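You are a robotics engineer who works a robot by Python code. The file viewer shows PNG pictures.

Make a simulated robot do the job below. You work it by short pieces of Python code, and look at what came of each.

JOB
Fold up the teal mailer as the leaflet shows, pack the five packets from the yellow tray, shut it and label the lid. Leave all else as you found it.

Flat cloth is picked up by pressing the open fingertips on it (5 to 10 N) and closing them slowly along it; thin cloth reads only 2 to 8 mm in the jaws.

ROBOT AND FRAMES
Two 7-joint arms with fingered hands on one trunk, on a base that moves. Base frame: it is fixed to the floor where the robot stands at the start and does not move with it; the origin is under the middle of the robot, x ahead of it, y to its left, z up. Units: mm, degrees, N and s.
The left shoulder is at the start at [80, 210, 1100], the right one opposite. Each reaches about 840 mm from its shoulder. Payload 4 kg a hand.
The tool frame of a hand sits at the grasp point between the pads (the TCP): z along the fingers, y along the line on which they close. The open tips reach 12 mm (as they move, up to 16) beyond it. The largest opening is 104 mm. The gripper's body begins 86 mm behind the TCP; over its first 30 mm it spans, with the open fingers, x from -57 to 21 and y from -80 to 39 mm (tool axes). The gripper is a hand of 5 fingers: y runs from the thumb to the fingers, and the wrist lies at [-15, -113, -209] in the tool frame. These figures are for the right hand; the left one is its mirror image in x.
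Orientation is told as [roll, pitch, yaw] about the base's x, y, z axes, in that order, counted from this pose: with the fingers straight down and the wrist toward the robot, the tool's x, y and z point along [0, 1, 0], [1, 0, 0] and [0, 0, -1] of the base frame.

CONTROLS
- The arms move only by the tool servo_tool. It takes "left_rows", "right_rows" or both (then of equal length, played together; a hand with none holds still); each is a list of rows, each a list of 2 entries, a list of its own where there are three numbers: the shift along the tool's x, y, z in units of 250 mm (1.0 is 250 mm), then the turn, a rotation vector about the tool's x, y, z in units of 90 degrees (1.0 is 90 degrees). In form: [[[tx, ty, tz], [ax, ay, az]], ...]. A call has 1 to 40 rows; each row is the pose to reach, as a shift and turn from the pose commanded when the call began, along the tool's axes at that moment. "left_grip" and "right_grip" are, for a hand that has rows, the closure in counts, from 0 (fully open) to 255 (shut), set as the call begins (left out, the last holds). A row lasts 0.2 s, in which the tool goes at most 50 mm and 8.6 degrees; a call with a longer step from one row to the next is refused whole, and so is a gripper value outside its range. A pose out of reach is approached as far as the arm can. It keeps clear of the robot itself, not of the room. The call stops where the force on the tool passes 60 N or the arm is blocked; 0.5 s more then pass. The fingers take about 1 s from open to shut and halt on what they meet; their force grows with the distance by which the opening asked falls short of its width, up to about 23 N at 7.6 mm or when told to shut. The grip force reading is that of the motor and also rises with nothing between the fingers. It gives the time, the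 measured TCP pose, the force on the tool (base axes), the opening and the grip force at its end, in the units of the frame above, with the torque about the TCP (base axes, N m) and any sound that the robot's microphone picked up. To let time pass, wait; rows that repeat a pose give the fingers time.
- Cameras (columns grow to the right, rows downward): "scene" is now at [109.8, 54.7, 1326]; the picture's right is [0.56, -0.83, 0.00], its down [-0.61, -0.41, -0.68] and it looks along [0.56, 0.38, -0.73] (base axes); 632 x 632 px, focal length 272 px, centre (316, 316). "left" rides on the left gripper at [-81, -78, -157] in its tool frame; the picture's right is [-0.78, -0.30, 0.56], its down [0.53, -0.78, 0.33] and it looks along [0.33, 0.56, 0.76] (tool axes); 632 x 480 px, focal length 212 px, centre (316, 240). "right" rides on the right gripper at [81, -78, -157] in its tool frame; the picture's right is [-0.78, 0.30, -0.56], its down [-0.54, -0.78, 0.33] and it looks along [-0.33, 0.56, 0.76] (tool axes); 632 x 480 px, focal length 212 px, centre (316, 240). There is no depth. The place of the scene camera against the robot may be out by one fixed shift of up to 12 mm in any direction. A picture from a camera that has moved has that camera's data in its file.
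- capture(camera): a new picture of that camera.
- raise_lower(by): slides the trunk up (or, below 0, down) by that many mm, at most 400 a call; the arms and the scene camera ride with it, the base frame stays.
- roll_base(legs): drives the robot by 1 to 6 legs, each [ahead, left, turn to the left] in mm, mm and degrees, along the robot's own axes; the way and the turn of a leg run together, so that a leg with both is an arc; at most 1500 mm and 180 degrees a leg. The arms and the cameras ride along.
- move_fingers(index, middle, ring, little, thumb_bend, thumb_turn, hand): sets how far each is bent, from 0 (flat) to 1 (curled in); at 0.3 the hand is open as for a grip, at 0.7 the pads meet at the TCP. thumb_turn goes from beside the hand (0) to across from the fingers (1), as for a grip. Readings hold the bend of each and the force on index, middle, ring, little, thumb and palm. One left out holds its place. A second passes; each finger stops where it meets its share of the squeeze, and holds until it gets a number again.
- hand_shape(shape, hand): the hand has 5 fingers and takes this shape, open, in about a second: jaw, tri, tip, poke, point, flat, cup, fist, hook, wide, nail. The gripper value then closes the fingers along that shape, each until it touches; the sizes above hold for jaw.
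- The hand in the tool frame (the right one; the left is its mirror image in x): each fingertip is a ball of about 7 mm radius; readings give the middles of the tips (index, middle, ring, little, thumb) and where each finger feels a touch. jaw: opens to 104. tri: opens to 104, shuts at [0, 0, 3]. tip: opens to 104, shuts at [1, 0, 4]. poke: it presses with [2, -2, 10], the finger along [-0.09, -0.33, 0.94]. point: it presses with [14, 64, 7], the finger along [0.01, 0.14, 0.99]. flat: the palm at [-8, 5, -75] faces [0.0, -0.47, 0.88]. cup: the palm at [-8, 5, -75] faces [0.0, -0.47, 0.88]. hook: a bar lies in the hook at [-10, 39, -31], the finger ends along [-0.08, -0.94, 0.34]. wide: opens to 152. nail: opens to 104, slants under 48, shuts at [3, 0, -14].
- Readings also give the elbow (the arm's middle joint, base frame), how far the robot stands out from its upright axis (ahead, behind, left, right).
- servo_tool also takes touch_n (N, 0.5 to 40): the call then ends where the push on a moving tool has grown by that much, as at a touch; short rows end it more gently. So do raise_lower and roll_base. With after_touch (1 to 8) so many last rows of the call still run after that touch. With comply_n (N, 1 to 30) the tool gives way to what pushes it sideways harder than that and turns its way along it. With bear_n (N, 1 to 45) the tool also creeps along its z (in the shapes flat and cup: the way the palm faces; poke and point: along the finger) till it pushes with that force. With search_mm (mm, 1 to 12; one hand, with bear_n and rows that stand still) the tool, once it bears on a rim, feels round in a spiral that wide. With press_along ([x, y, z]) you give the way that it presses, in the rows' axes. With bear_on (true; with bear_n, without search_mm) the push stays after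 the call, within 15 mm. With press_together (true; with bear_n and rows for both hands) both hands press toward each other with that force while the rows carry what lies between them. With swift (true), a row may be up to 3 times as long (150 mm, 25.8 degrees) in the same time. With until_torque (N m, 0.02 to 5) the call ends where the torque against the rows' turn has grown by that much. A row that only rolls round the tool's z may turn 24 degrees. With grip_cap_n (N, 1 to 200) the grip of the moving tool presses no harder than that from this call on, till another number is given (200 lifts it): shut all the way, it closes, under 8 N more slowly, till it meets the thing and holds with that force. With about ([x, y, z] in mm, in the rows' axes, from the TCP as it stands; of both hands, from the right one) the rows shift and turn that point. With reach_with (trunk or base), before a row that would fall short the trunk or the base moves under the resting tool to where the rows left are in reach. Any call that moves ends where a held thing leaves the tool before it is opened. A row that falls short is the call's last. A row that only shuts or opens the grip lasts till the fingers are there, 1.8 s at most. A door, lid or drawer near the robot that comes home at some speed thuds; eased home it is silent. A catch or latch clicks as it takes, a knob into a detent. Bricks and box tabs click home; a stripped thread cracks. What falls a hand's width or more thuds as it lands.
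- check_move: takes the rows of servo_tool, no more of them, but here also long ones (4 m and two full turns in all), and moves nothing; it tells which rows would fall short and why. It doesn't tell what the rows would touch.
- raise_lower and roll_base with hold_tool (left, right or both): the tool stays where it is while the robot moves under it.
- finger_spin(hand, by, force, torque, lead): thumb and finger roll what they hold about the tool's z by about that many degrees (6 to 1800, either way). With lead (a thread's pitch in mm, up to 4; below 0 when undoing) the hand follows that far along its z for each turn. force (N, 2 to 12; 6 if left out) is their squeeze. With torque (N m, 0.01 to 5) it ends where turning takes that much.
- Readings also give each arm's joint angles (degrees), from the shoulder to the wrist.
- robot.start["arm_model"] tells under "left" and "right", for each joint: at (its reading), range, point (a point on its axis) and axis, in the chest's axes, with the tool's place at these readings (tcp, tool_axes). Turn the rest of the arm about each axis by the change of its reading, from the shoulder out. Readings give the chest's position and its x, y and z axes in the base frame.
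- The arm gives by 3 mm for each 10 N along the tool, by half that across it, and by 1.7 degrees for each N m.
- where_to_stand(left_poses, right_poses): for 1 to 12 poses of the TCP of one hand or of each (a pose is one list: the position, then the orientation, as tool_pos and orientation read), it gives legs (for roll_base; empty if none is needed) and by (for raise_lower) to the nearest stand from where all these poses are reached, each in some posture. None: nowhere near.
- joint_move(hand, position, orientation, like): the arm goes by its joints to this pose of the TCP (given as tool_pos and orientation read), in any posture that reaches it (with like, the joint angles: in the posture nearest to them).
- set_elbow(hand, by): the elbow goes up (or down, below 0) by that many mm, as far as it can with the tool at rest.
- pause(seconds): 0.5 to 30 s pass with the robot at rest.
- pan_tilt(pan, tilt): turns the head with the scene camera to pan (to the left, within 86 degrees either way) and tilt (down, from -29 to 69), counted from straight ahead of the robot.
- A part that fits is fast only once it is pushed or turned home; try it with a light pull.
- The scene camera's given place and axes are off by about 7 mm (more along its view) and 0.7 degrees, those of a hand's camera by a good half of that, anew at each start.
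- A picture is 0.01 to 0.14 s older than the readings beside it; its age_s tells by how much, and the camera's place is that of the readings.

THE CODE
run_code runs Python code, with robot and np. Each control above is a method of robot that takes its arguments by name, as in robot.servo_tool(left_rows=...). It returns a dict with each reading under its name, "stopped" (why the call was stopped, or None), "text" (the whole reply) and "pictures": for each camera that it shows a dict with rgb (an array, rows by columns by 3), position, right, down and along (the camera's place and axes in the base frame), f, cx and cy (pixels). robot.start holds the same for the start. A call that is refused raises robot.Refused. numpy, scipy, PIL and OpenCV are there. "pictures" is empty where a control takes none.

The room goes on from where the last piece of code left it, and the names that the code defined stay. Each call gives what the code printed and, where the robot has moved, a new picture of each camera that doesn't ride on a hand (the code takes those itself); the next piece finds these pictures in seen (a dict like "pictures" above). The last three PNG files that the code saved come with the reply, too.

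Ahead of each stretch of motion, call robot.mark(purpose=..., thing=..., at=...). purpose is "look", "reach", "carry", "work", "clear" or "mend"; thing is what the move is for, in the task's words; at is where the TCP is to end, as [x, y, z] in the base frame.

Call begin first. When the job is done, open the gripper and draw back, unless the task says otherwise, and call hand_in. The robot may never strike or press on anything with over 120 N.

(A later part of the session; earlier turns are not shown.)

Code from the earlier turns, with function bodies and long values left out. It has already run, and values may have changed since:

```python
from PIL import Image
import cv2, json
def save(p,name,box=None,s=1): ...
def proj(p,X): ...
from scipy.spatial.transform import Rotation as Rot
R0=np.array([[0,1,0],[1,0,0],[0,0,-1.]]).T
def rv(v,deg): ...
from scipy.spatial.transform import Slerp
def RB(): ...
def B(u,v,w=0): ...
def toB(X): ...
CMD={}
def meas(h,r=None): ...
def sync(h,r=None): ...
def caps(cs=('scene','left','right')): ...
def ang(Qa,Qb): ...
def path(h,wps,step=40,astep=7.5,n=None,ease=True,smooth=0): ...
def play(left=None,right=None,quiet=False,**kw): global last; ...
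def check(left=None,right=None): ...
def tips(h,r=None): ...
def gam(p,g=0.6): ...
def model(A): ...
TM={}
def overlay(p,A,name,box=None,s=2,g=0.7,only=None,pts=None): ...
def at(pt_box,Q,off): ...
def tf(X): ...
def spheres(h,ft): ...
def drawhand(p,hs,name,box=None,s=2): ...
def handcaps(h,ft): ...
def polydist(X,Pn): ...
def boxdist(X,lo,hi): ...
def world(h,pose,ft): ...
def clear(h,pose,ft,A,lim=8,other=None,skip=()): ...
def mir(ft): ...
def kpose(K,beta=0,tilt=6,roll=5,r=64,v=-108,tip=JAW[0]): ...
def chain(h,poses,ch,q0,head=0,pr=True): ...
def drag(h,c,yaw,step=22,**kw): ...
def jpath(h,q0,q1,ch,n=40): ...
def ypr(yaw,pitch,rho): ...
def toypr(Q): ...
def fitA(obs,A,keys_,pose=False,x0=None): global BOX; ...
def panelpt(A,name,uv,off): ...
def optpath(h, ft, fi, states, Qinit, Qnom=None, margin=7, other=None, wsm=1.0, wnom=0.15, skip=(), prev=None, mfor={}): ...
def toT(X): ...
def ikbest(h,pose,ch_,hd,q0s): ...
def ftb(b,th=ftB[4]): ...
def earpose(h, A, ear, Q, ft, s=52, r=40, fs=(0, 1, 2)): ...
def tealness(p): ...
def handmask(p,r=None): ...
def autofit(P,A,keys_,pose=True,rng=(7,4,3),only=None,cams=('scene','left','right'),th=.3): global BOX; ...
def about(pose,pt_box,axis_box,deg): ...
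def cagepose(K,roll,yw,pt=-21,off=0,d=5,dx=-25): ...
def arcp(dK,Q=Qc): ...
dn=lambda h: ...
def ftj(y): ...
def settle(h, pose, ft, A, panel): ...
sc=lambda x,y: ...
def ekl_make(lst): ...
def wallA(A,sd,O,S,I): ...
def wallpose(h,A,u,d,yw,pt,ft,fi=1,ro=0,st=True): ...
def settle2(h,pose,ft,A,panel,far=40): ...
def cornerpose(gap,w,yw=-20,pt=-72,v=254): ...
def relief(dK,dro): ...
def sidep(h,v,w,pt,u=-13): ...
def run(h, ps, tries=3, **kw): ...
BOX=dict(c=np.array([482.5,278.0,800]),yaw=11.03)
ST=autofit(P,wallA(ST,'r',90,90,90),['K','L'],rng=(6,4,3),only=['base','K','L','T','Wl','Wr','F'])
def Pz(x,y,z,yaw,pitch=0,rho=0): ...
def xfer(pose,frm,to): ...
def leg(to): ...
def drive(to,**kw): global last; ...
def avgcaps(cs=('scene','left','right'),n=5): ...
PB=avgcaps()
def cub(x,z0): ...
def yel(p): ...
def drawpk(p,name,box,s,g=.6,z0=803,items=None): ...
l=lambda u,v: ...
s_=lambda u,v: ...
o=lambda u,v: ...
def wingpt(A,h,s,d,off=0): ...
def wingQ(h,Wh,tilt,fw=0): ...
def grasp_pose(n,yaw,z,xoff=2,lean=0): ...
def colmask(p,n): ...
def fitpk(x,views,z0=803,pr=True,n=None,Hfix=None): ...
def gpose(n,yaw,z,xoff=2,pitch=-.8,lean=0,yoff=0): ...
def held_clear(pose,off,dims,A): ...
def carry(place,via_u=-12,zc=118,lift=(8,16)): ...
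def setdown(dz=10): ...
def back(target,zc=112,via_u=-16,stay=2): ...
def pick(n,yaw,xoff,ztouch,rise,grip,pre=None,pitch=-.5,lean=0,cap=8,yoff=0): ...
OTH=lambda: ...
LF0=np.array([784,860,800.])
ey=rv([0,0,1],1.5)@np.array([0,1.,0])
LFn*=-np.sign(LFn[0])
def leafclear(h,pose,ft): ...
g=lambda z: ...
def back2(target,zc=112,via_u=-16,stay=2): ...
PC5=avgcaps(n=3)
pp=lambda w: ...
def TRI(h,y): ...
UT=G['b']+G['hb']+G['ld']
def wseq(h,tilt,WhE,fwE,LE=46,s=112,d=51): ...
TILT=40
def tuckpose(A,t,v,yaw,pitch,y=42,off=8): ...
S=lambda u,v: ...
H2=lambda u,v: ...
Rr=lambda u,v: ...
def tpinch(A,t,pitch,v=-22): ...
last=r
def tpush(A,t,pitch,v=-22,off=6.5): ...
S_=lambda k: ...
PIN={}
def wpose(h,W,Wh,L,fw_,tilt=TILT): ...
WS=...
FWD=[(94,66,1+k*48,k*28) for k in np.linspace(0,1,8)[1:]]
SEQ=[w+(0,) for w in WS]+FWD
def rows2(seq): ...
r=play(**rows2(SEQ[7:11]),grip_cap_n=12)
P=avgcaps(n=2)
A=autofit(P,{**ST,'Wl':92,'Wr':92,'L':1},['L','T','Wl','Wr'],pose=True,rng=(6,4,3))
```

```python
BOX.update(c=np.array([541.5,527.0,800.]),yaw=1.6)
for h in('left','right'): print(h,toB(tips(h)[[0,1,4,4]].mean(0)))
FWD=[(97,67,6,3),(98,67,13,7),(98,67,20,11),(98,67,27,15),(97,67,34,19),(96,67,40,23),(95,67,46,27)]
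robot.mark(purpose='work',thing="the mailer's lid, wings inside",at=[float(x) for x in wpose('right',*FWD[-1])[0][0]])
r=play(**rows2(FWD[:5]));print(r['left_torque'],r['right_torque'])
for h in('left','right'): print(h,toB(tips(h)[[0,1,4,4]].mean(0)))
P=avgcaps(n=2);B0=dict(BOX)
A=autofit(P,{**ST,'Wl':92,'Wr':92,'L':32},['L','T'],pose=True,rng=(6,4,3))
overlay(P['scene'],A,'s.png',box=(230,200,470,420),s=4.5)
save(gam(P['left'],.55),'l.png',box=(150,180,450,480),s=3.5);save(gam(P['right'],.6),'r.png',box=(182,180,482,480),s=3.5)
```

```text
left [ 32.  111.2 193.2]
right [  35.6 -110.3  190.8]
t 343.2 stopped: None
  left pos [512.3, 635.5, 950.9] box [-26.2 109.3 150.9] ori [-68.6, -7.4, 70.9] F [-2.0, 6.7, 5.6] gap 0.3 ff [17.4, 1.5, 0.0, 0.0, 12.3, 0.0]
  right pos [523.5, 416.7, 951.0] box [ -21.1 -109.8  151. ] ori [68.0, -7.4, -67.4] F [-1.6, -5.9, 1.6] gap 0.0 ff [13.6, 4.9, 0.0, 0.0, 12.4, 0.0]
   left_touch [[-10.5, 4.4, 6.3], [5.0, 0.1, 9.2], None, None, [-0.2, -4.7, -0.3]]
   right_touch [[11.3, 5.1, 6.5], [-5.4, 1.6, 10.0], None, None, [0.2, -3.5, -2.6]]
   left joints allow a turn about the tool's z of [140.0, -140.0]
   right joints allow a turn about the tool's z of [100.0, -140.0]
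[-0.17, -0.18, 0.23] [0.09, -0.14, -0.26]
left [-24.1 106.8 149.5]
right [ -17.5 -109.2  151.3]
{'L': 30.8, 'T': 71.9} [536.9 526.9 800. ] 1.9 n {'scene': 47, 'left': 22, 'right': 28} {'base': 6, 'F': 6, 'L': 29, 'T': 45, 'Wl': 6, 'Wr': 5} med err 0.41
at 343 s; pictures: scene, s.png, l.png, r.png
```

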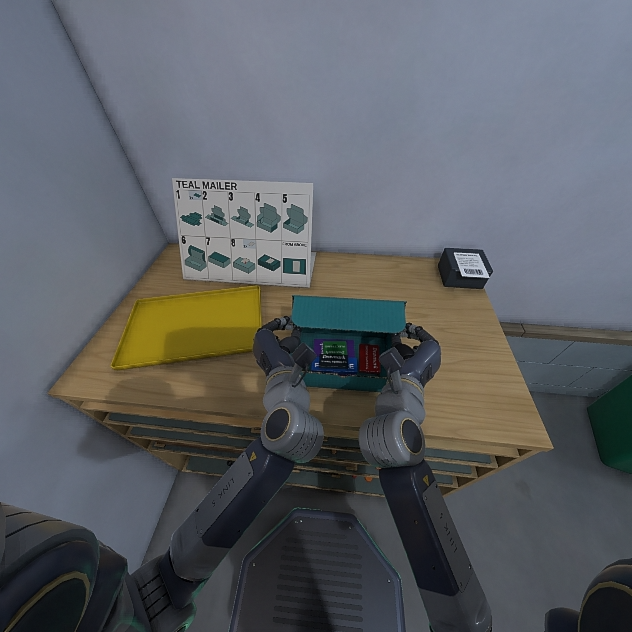

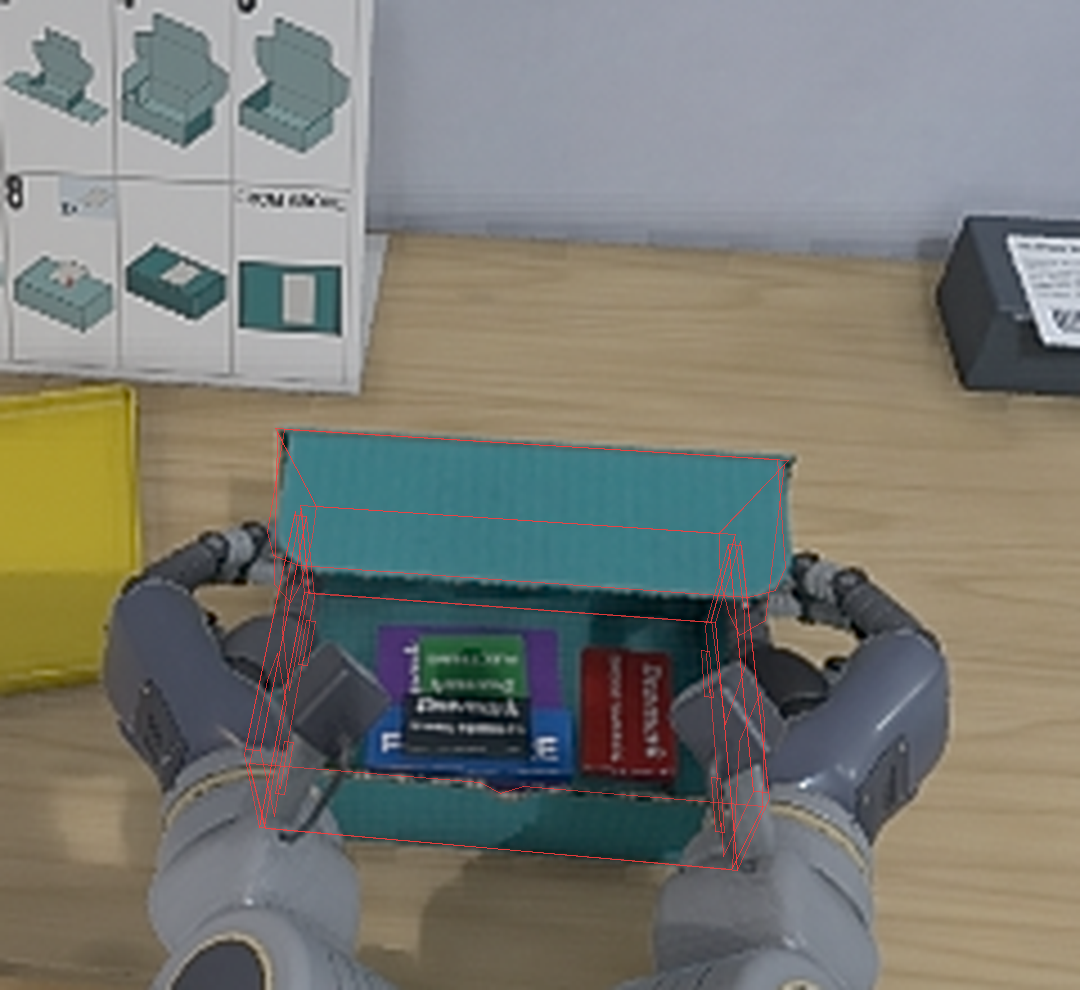

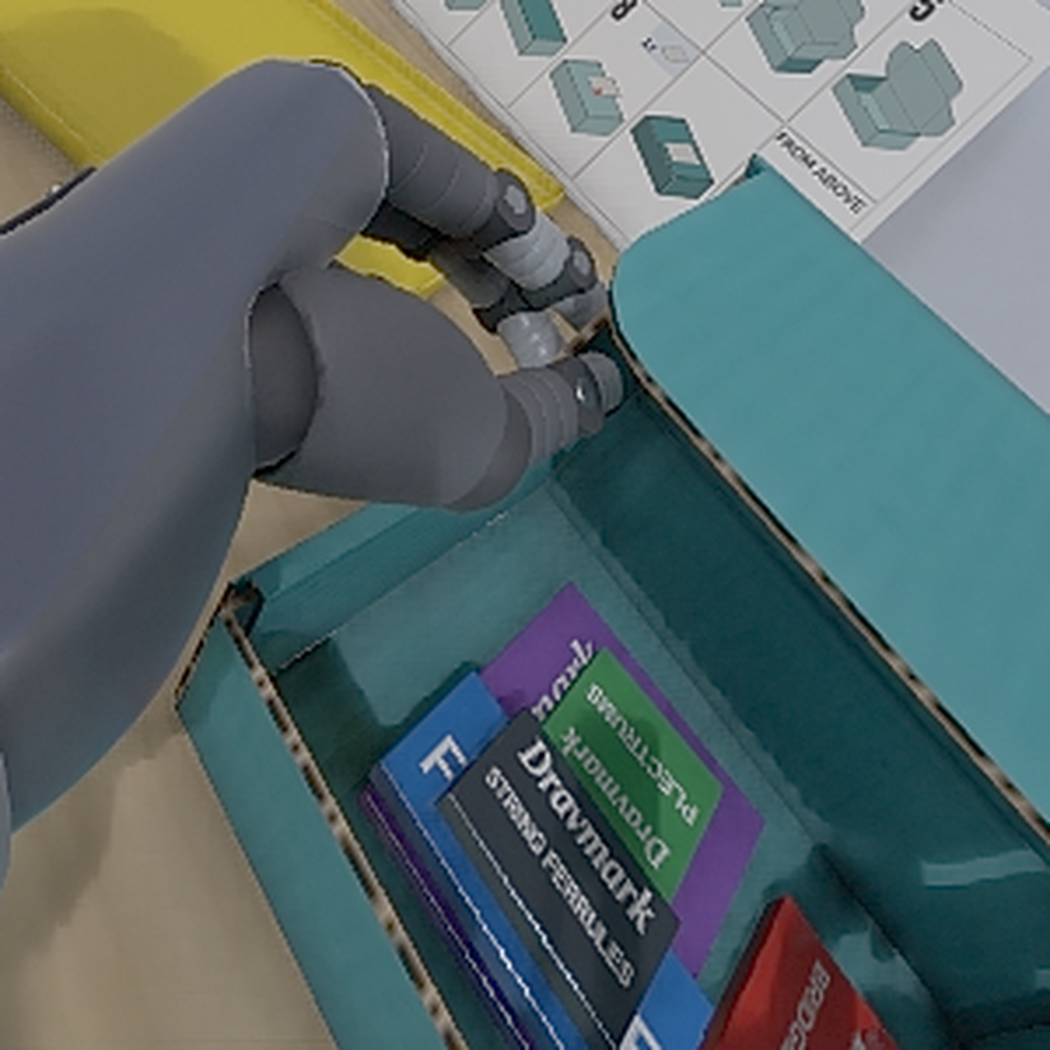

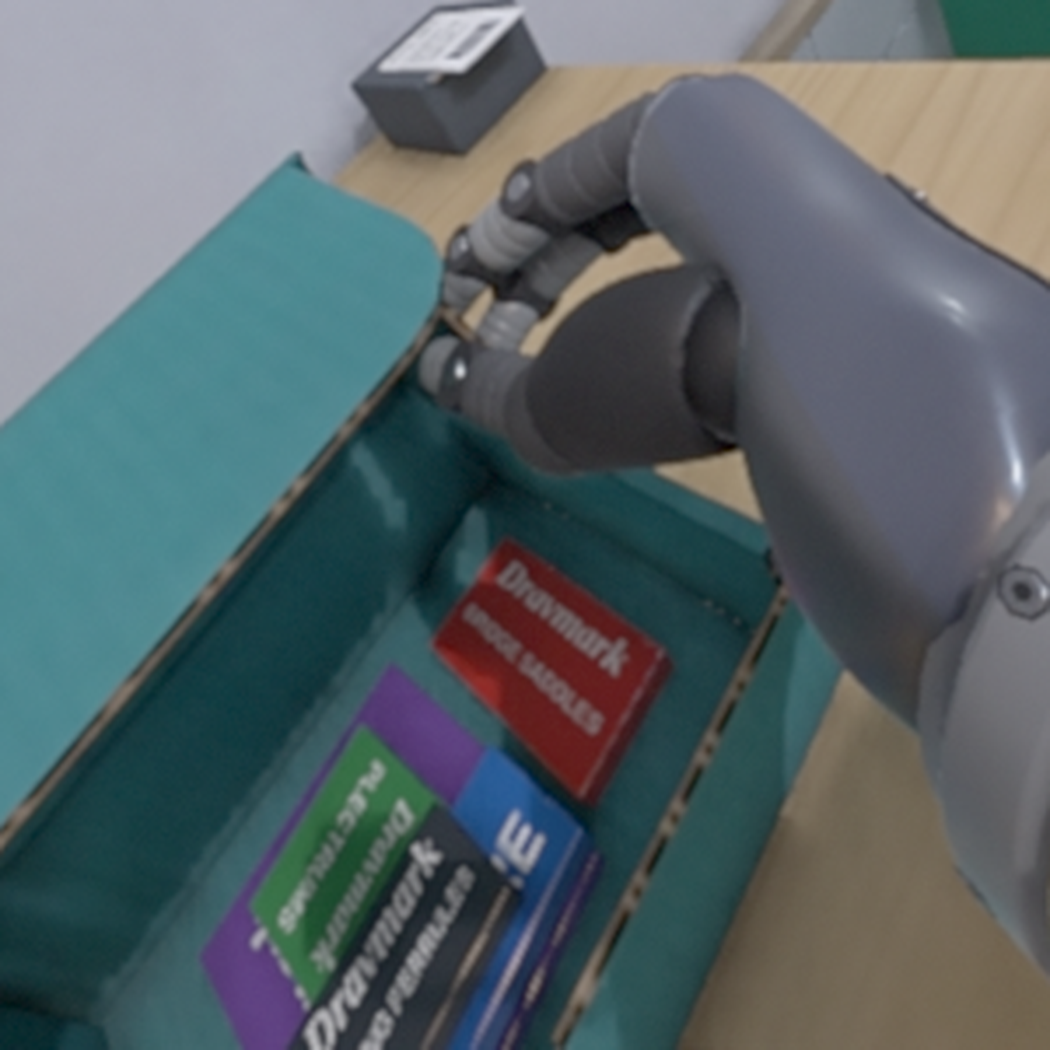

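```python
BOX.update(c=np.array([540.5,527.0,800.]),yaw=1.7);ST['T']=73.
FW2=[(96,67,40,23),(93,67,46,27),(89,67,52,31)]
for w in FW2:
    (pr_,A_),(pl_,_)=wpose('right',*w),wpose('left',*w)
    print(w,toB(pr_[0]).round(),toB(pl_[0]).round(),[c for c in clear('right',pr_,TRI('right',8),A_,lim=12,other=('left',pl_,TRI('left',8))) if not(c[2]=='Wr' and c[1] in('f0.2','f1.2','t.2','f0.1','f1.1'))][:6])
c=check(**rows2(FW2))
def corner(A,a,t,v,yaw=0,fo=7.5,to=9):
    f=panelpt(A,'L',(UT-a,v),-fo-1);th=panelpt(A,'T',(UT+t,v),-to-1);d=f-th;Ln=np.hypot(d[0],d[2])
    Q=RB()@rv([0,1,0],-np.degrees(np.arctan2(d[2],d[0])))@rv([0,0,1],yaw)@R0
    return at((f+th)/2,Q,(0,0,3.5)),Ln/2/np.cos(np.radians(yaw))
AE={**A_,'Wl':87,'Wr':87,'L':50}
for L,T,a,t in((50,76,22,38),(56,86,23,38),(62,97,25,39),(67,104,27,40),(73,104,28,39)):
    A2={**AE,'L':L,'T':T};q,y=corner(A2,a,t,35)
    print(L,T,toB(q[0]).round(),round(y,1),toypr(RB().T@q[1]).round(),panelpt(A2,'T',(UT+68,0),0).round(),[c for c in clear('left',q,TRI('left',y),A2,lim=8,other=('right',pr_,TRI('right',8)) if L==50 else None)])
```

```text
(96, 67, 40, 23) [ -28. -107.  136.] [-32. 109. 136.] [(1, 't.1', 'Wr'), (9, 't.0', 'T')]
(93, 67, 46, 27) [ -34. -110.  125.] [-37. 112. 124.] [(2, 't.1', 'Wr'), (8, 't.0', 'T')]
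(89, 67, 52, 31) [ -38. -113.  112.] [-42. 115. 112.] [(3, 't.1', 'Wr'), (7, 't.0', 'T'), (9, 'f3.1', 'F'), (9, 'f3.1', 'Or'), (10, 'f2.1', 'Or'), (10, 'f3.1', 'EFr')]
every row is in reach
left fingertips at the last pose, as now bent (base frame): [[504.0, 644.0, 918.0], [499.0, 645.0, 902.0], [430.0, 659.0, 897.0], [424.0, 663.0, 886.0], [496.0, 630.0, 909.0]]
right fingertips at the last pose, as now bent (base frame): [[515.0, 409.0, 923.0], [511.0, 408.0, 905.0], [442.0, 390.0, 900.0], [435.0, 386.0, 889.0], [507.0, 422.0, 912.0]]
50 76 [-39.  35. 172.] 29.7 [-0. -4. -0.] [-88.   0. 142.] [(0, 'f0.2', 'L'), (0, 'f1.2', 'L'), (1, 't.2', 'T')]
56 86 [-46.  35. 156.] 29.0 [ -0. -16.  -0.] [-85.   0. 115.] [(0, 'f0.2', 'L'), (0, 'f1.2', 'L'), (1, 't.2', 'T')]
62 97 [-51.  35. 138.] 28.5 [ -0. -28.   0.] [-77.   0.  91.] [(0, 'f0.2', 'L'), (0, 'f1.2', 'L'), (1, 't.2', 'T')]
67 104 [-53.  35. 124.] 28.3 [ -0. -36.   0.] [-69.   0.  75.] [(0, 'f0.2', 'L'), (0, 'f1.2', 'L'), (1, 't.2', 'T')]
73 104 [-56.  35. 111.] 28.2 [  0. -41.   0.] [-68.   0.  60.] [(0, 'f0.2', 'L'), (0, 'f1.2', 'L'), (1, 't.2', 'T'), (7, 't.2', 'F')]
at 343 s; pictures: scene
```

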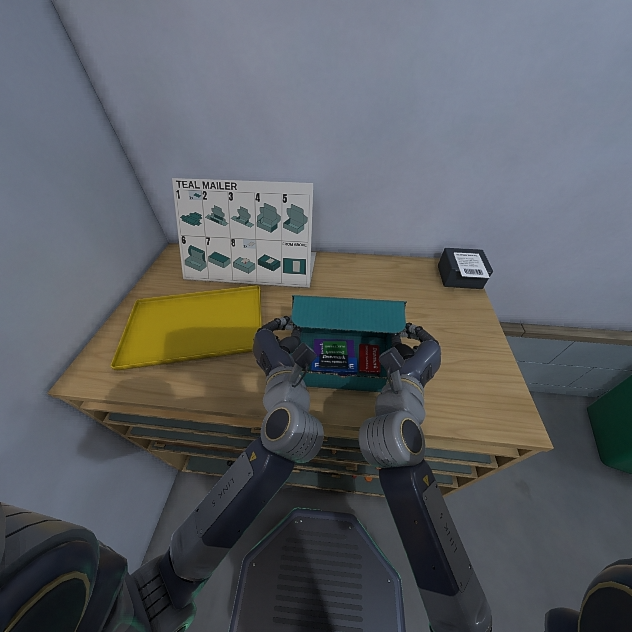

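```python
FW2=[(96,67,40,22),(93,67,46,26),(89,67,52,29.5)]
r=play(**rows2(FW2),grip_cap_n=7);print(r['left_torque'],r['right_torque'],r['left_elbow'],r['right_elbow'])
for h in('left','right'): print(h,toB(tips(h)[[0,1,4,4]].mean(0)))
P=avgcaps(n=2);B0=dict(BOX)
A=autofit(P,{**ST,'Wl':88,'Wr':88,'L':49},['L','T'],pose=True,rng=(6,4,3))
overlay(P['scene'],A,'s.png',box=(230,200,470,420),s=4.5)
save(gam(P['left'],.55),'l.png',box=(150,180,450,480),s=3.5);save(gam(P['right'],.6),'r.png',box=(182,180,482,480),s=3.5)
```

```text
t 344.4 stopped: None
  left pos [495.3, 640.7, 916.1] box [-41.8 115.  116.1] ori [-78.2, -11.1, 72.1] F [-1.6, 2.3, 4.7] gap 0.3 ff [9.7, 0.5, 0.1, 0.0, 7.9, 0.0]
  right pos [506.1, 413.0, 915.6] box [ -37.8 -112.9  115.6] ori [77.7, -11.0, -68.6] F [0.0, -3.6, 0.9] gap 0.0 ff [8.5, 2.1, 0.0, 0.1, 6.8, 0.0]
   left_touch [[-10.0, 1.9, 6.0], [7.4, -1.4, 5.1], None, None, [0.7, -5.2, 1.2]]
   right_touch [[9.8, 4.6, 5.1], [-6.8, 1.2, 6.6], None, None, [-2.1, -3.2, 1.3]]
   left joints allow a turn about the tool's z of [160.0, -70.0]
   right joints allow a turn about the tool's z of [80.0, -150.0]
[-0.13, -0.11, 0.06] [0.08, -0.07, -0.09] [14.4, 753.4, 874.6] [-6.5, 338.2, 890.6]
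left [-40.1 111.7 115.3]
right [ -34.4 -111.9  114.8]
{'L': 49.4, 'T': 76.3} [537.1 526.2 800. ] 1.97 n {'scene': 51, 'left': 29, 'right': 27} {'base': 4, 'F': 4, 'K': 11, 'L': 32, 'T': 32, 'EKl': 1, 'Wl': 10, 'Ol': 1, 'Sl': 1, 'EKr': 1, 'Wr': 9, 'Or': 1} med err 0.57
at 344 s; pictures: scene, s.png, l.png, r.png
```

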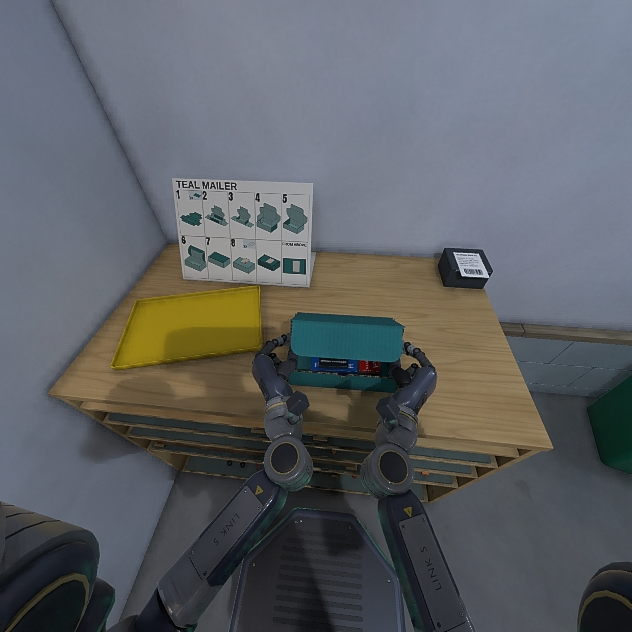

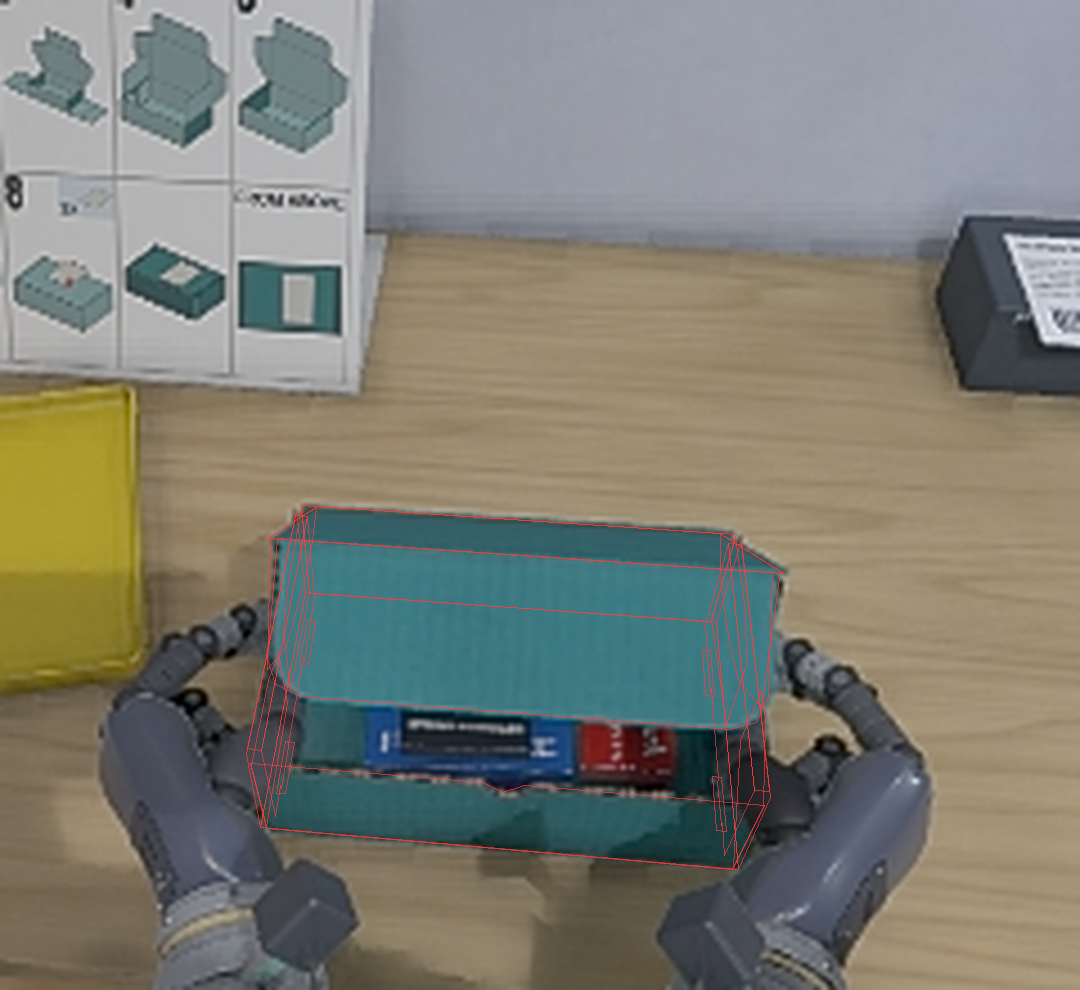

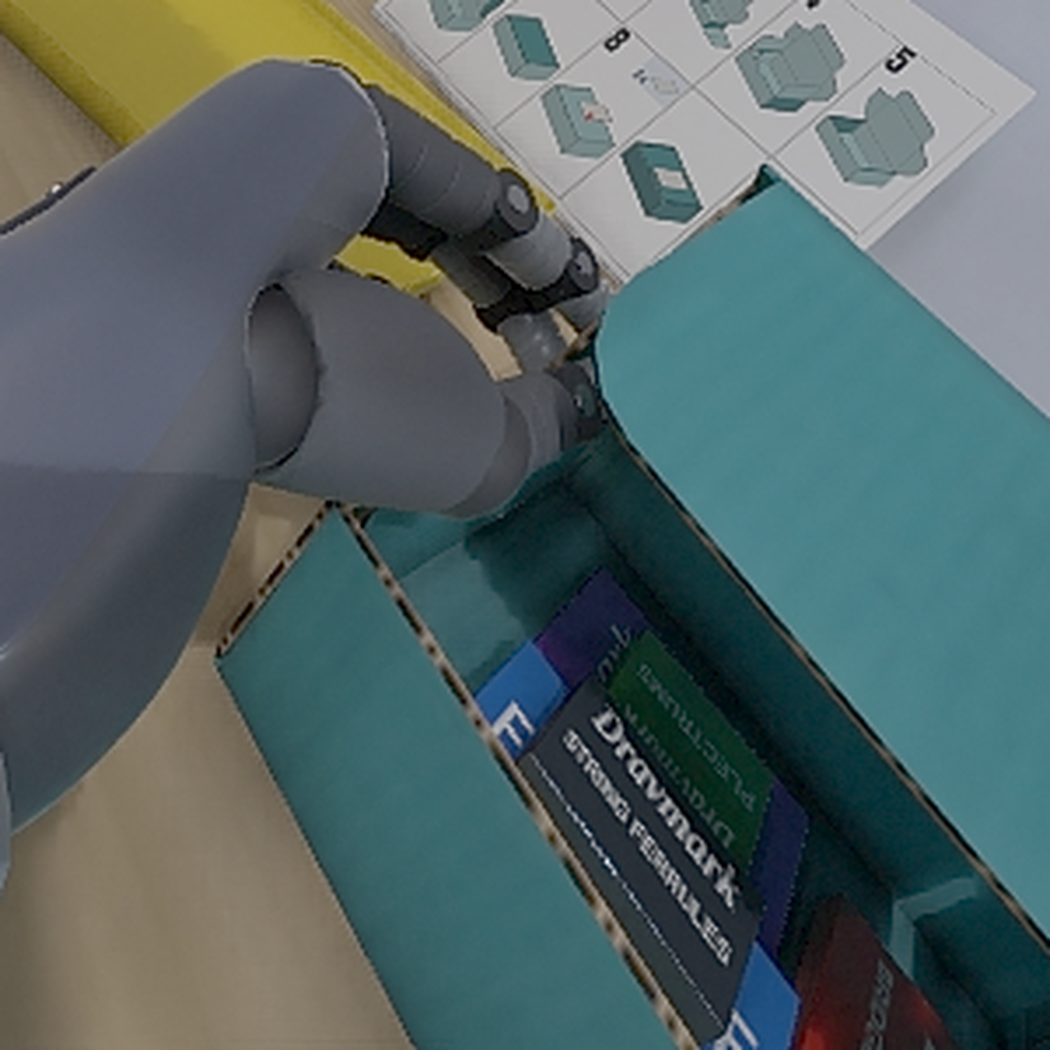

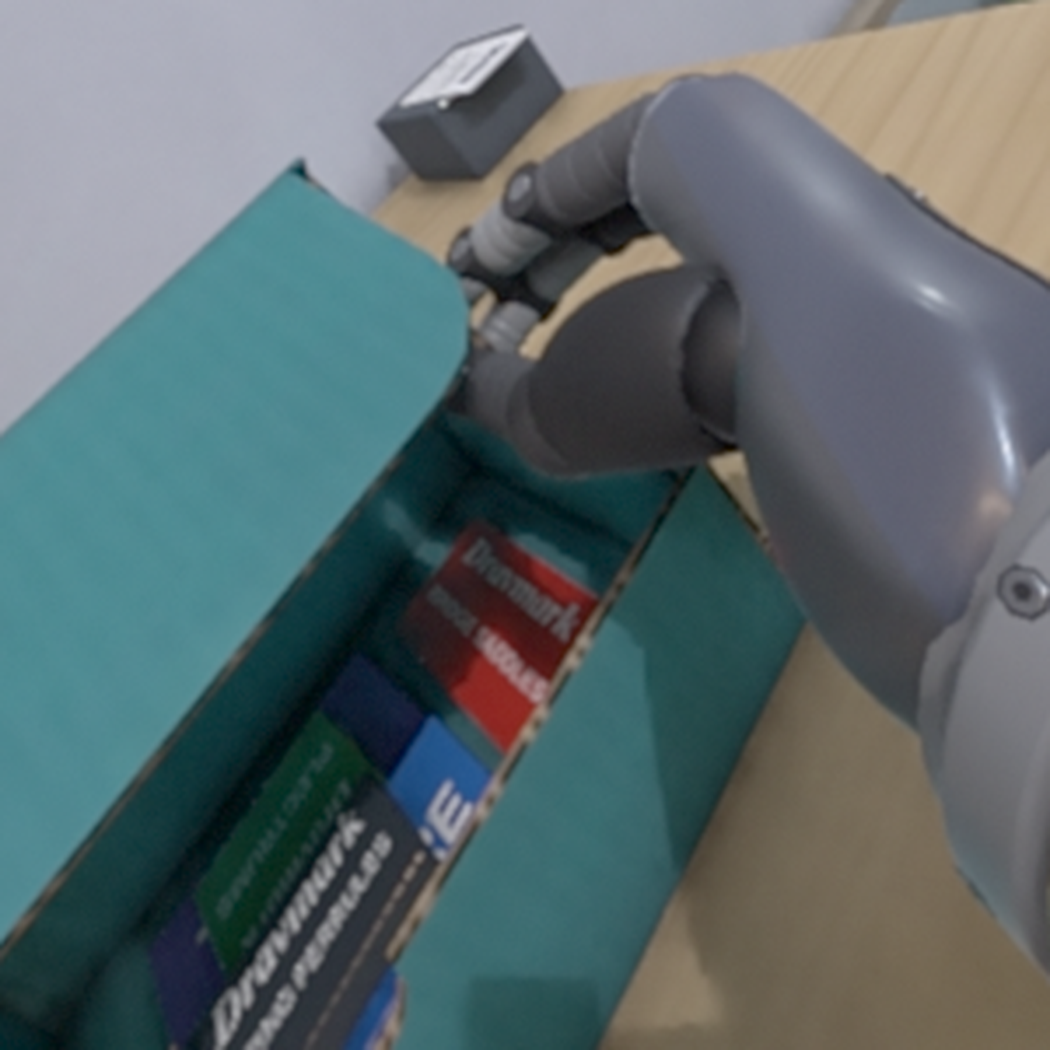

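```python
BOX.update(c=np.array([539.0,526.5,800.]),yaw=1.85);ST.update(L=49.5,T=75.,Wl=87.,Wr=87.)
CV=30
cq,cy=corner({**ST,'T':77},22,38,CV)
p0,Q0=meas('left');sync('left');sl=Slerp([0,1],Rot.from_matrix([Q0,cq[1]]));S_=lambda k:sl(k).as_matrix()
b0=toB(p0);cb=toB(cq[0])
pl=[(B(b0[0],b0[1]+3,b0[2]),Q0),(B(b0[0]-3,b0[1]+5,b0[2]),Q0)];CMD['left']=pl[-1]
pl+=path('left',[(B(b0[0]-26,b0[1]+12,b0[2]+1),Q0),(B(-80,160,128),S_(.08)),(B(-75,160,185),S_(.4)),(B(-55,90,215),S_(.8)),(B(cb[0]-2,CV,cb[2]+32),cq[1]),(B(cb[0],CV,cb[2]+9),cq[1])],smooth=1,step=25,astep=8);CMD['left']=(p0,Q0)
rq=(meas('right')[0]+RB()@np.array([0,-2.5,-1.5]),CMD['right'][1]);OT=('right',rq,last['right_fingertips'])
for q in pl: print(toB(q[0]).round(),clear('left',q,TRI('left',29),ST,lim=10,other=OT)[:3])
c=check(left=pl+[cq]+[corner({**ST,'L':L,'T':T},a,t,CV)[0] for L,T,a,t in((56,86,23,38),(62,97,25,39),(67,104,27,40),(73,104,28,39))])
```

```text
[-40. 119. 116.] [(10, 't.0', 'T')]
[-43. 121. 116.] []
[-56. 127. 117.] [(9, 't.2', 'Wl')]
[-69. 140. 121.] []
[-77. 154. 129.] []
[-79. 160. 142.] []
[-78. 160. 156.] []
[-76. 160. 171.] []
[-74. 156. 183.] []
[-71. 146. 191.] []
[-67. 131. 197.] []
[-63. 117. 203.] []
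[-59. 103. 209.] []
[-54.  86. 212.] []
[-49.  65. 211.] []
[-44.  45. 205.] []
[-40.  33. 194.] []
[-38.  30. 182.] [(6, 'f0.2', 'L'), (6, 'f1.2', 'L'), (7, 't.2', 'T')]
every row is in reach
left fingertips at the last pose, as now bent (base frame): [[489.0, 545.0, 905.0], [487.0, 562.0, 905.0], [435.0, 578.0, 951.0], [432.0, 589.0, 954.0], [476.0, 554.0, 896.0]]
at 344 s; pictures: scene
```

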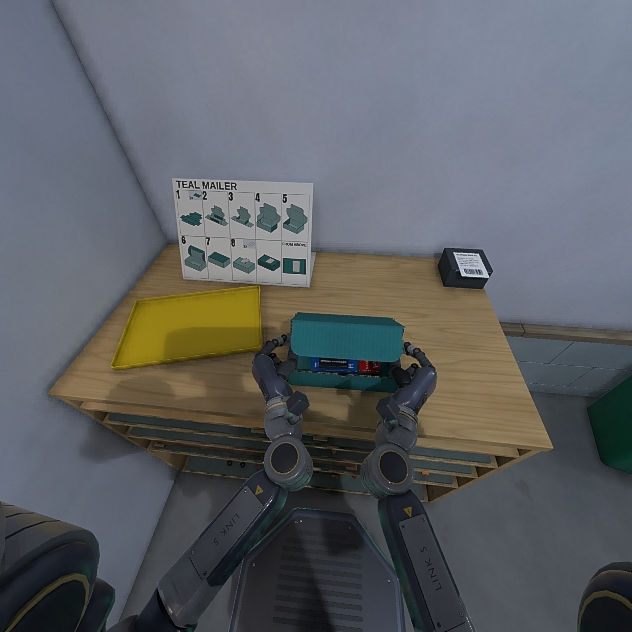

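```python
rq=(CMD['right'][0]+RB()@np.array([0,-2.5,-1.]),CMD['right'][1])
robot.mark(purpose='reach',thing="front edge of the mailer's lid and its tuck flap",at=[float(x) for x in cq[0]])
r=play(left=pl,right=[rq],left_grip=147);print(r['right_torque'],r['left_fingertips'])
P=avgcaps(n=3);B0=dict(BOX)
A=autofit(P,ST,['L','T'],pose=True,rng=(6,4,3))
overlay(P['scene'],A,'s.png',box=(230,230,470,450),s=4.5)
overlay(P['left'],A,'l.png',box=(132,100,632,480),s=2.2);overlay(P['right'],A,'r.png',box=(0,100,500,480),s=2.2)
```

```text
t 348.4 stopped: None
  left pos [500.9, 551.9, 976.5] box [-37.3  26.6 176.5] ori [0.2, -4.0, 1.3] F [0.6, -0.7, -1.0] gap 44.2 ff [0.0, 0.0, 0.1, 0.0, 0.0, 0.0]
  right pos [505.5, 413.2, 913.4] box [ -37.1 -112.2  113.4] ori [77.4, -11.0, -68.2] F [1.2, -1.6, 2.1] gap 0.0 ff [7.2, 1.6, 0.0, 0.0, 6.8, 0.0]
   right_touch [[10.8, 3.9, 4.8], [-7.1, -0.6, 5.0], None, None, [0.1, -3.8, 2.5]]
   left joints allow a turn about the tool's z of [220.0, -140.0]
   right joints allow a turn about the tool's z of [80.0, -150.0]
[0.11, -0.04, -0.06] [[-9.5, 29.5, 4.1], [7.7, 29.4, 4.0], [25.3, -6.5, -56.0], [37.1, -7.7, -62.0], [0.2, -30.4, 2.8]]
{'L': 50.9, 'T': 75.9} [540.8 527.9 800. ] 2.79 n {'scene': 9, 'left': 40, 'right': 22} {'base': 4, 'F': 5, 'K': 8, 'L': 22, 'T': 12, 'Wl': 1, 'EKr': 1, 'Wr': 15, 'Or': 2, 'Sr': 1} med err 0.32
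at 348 s; pictures: scene, s.png, l.png, r.png
```

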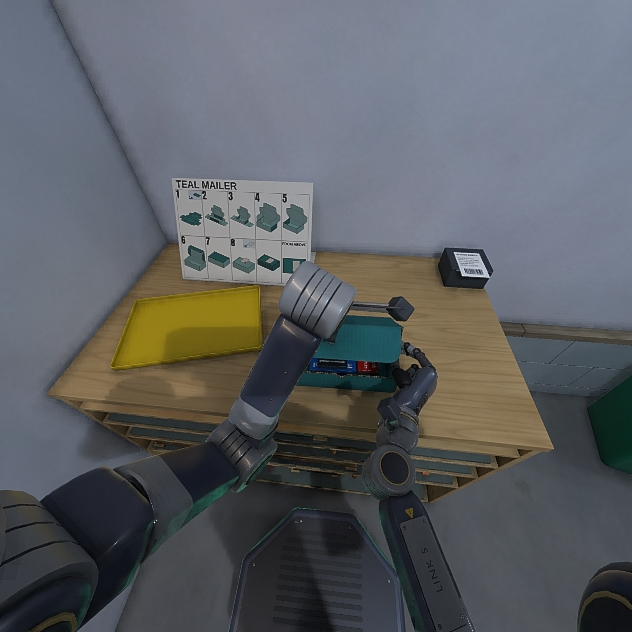

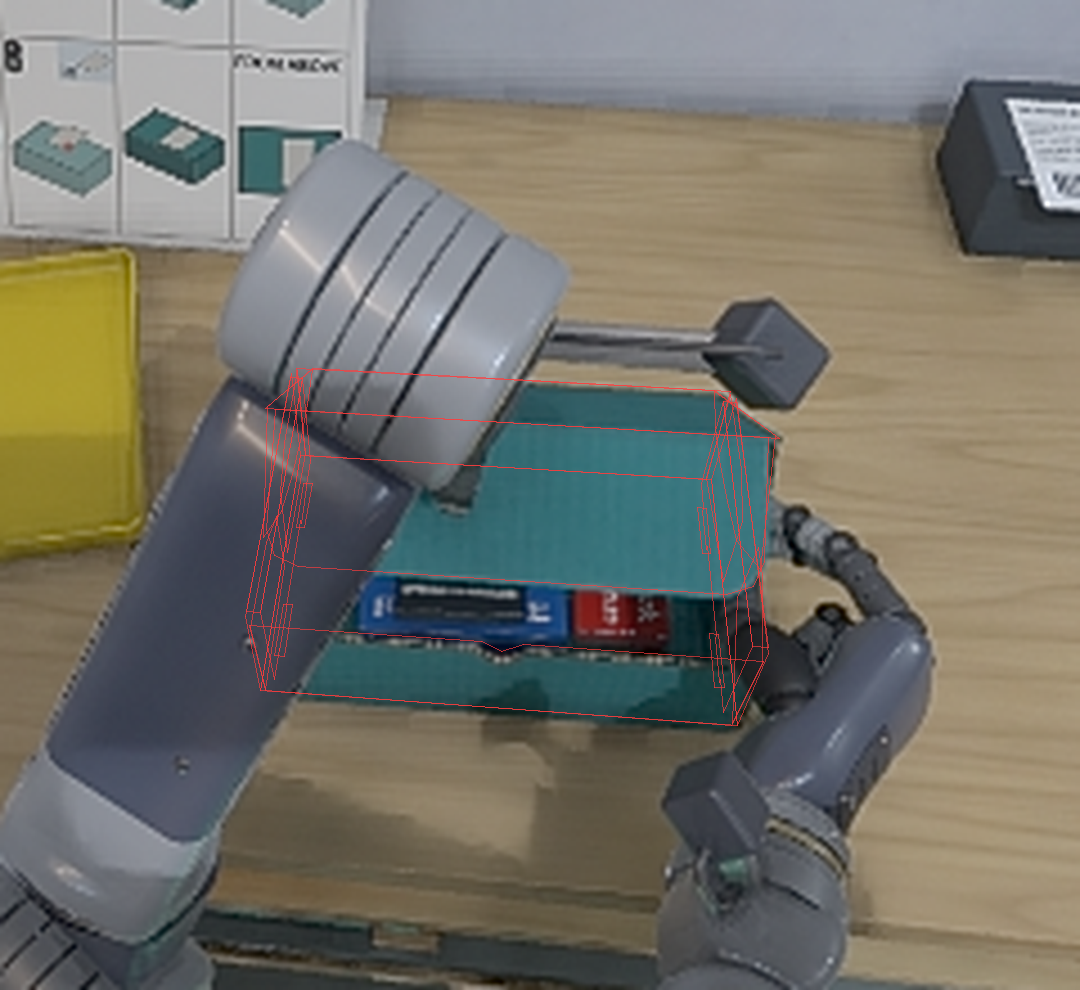

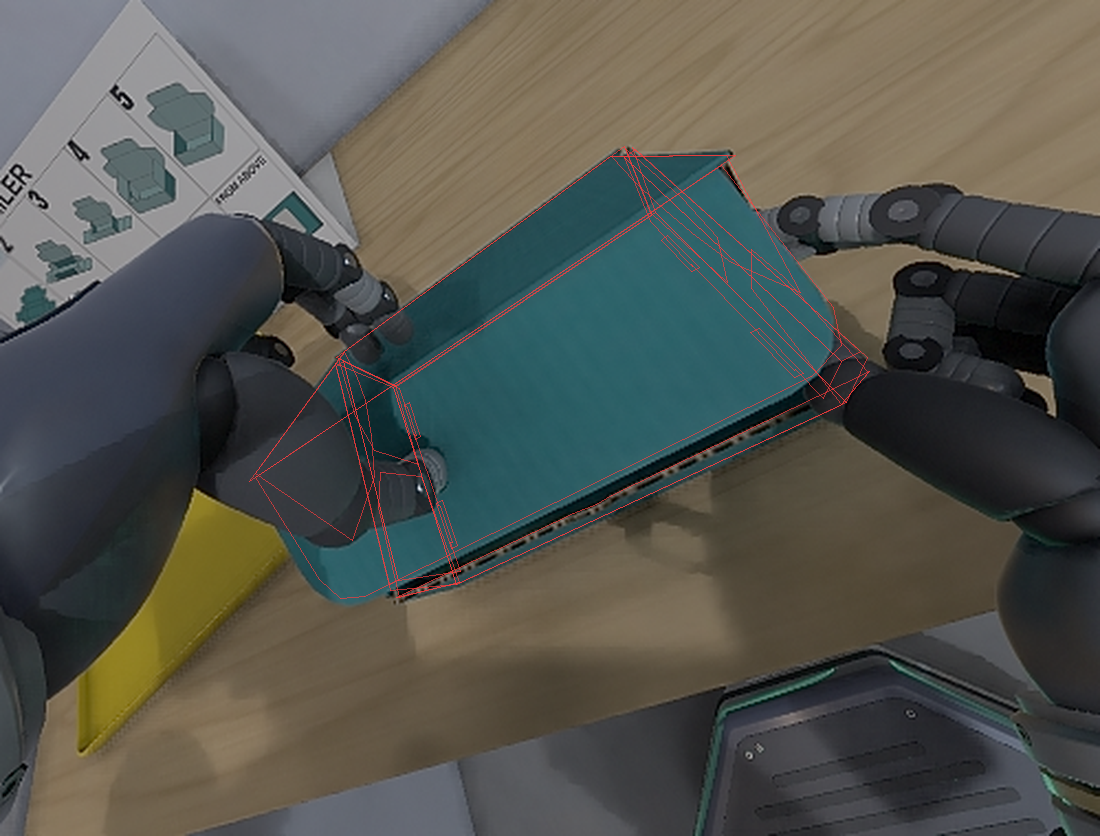

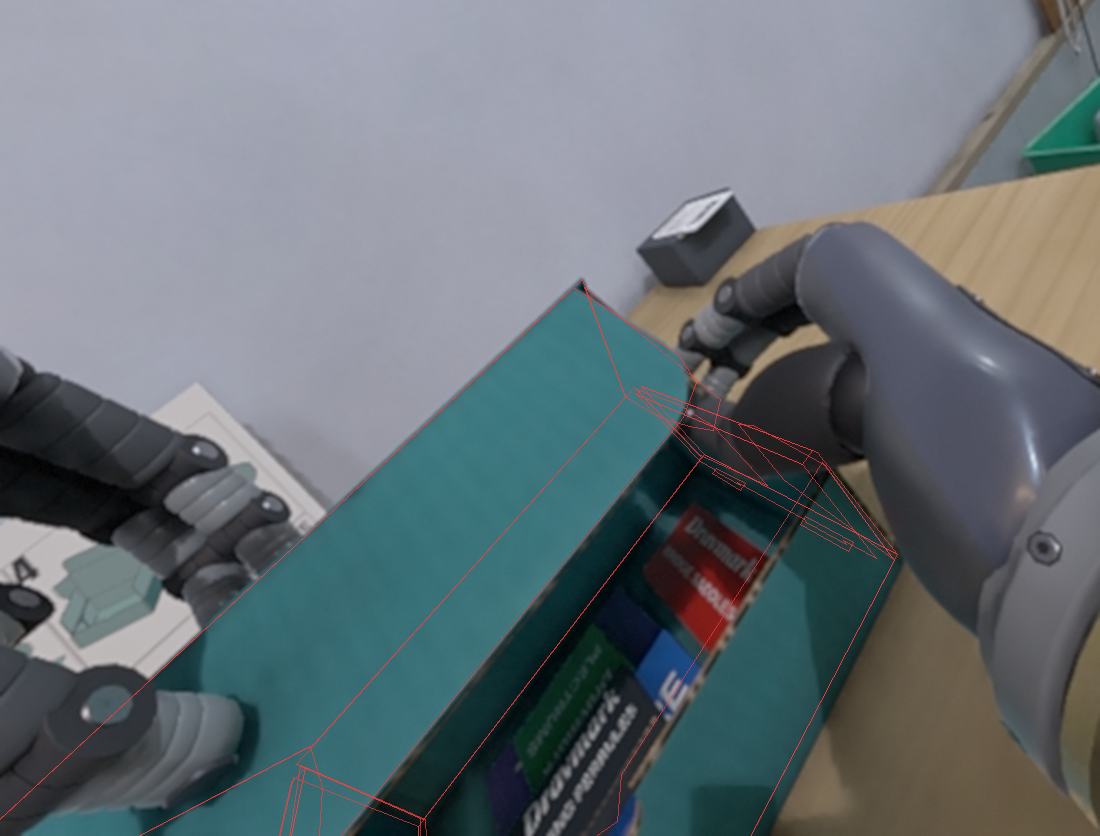

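```python
ST.update(A)
# leaflet rectified from the close view
ez=np.cross(LFn,ey);ez*=np.sign(ez[2])
def leafview(p,yr,sr,s=6):
    ys=np.arange(yr[1],yr[0],-1/s);ss=np.arange(sr[1],sr[0],-1/s);Sg,Y=np.meshgrid(ss,ys,indexing='ij')
    X=LF0+(Y-860)[...,None]*ey+Sg[...,None]*ez;uv=proj(p,X).astype(np.float32)
    return cv2.remap(gam(p,.6).astype(np.uint8),uv[...,0]-.5,uv[...,1]-.5,cv2.INTER_CUBIC)
Image.fromarray(leafview(PC5['left'],(640,830),(0,150))).save('a.png')
Image.fromarray(leafview(PB['left'],(640,920),(0,150),s=4)).save('b.png')
p0,Q0=meas('right');b0=toB(p0)
RW=(np.array([660,245,925.]),ypr(-3,-52,0))
sl=Slerp([0,1],Rot.from_matrix([Q0,RW[1]]));S_=lambda k:sl(k).as_matrix()
c0=CMD['right'];sync('right')
pr=[(B(b0[0],b0[1]-3,b0[2]),Q0),(B(b0[0]-3,b0[1]-5,b0[2]),Q0)];CMD['right']=pr[-1]
pr+=path('right',[(B(b0[0]-28,b0[1]-12,b0[2]+1),Q0),(B(-78,-165,122),S_(.05)),(B(-30,-230,130),S_(.35)),RW],smooth=1,step=30,astep=8);CMD['right']=c0
cq,cy=corner({**ST,'T':78,'L':51.5},22,38,28)
for q in pr: print(toB(q[0]).round(),clear('right',q,TRI('right',22),{**ST,'L':52,'T':79},lim=14,other=('left',cq,TRI('left',29)))[:3])
c=check(right=pr)
```

```text
[ -41. -116.  113.] [(1, 't.0', 'T'), (4, 't.1', 'T'), (11, 'f0.2', 'Wr')]
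[ -44. -118.  113.] [(3, 't.0', 'T'), (5, 't.1', 'T'), (9, 't.2', 'Wr')]
[ -58. -125.  115.] [(3, 't.2', 'Wr'), (7, 't.1', 'T'), (11, 't.2', 'T')]
[ -70. -142.  118.] [(10, 't.2', 'Wr'), (13, 't.1', 'T')]
[ -72. -165.  122.] []
[ -61. -188.  125.] []
[ -45. -209.  127.] []
[ -28. -227.  129.] []
[  -8. -239.  129.] []
[  12. -248.  128.] []
[  33. -257.  128.] []
[  54. -266.  127.] []
[  74. -275.  126.] []
[  92. -283.  125.] []
[ 105. -288.  125.] []
every row is in reach
right fingertips at the last pose, as now bent (base frame): [[669.0, 256.0, 929.0], [666.0, 237.0, 927.0], [605.0, 224.0, 962.0], [599.0, 213.0, 965.0], [658.0, 248.0, 917.0]]
at 348 s; pictures: scene, a.png, b.png
```

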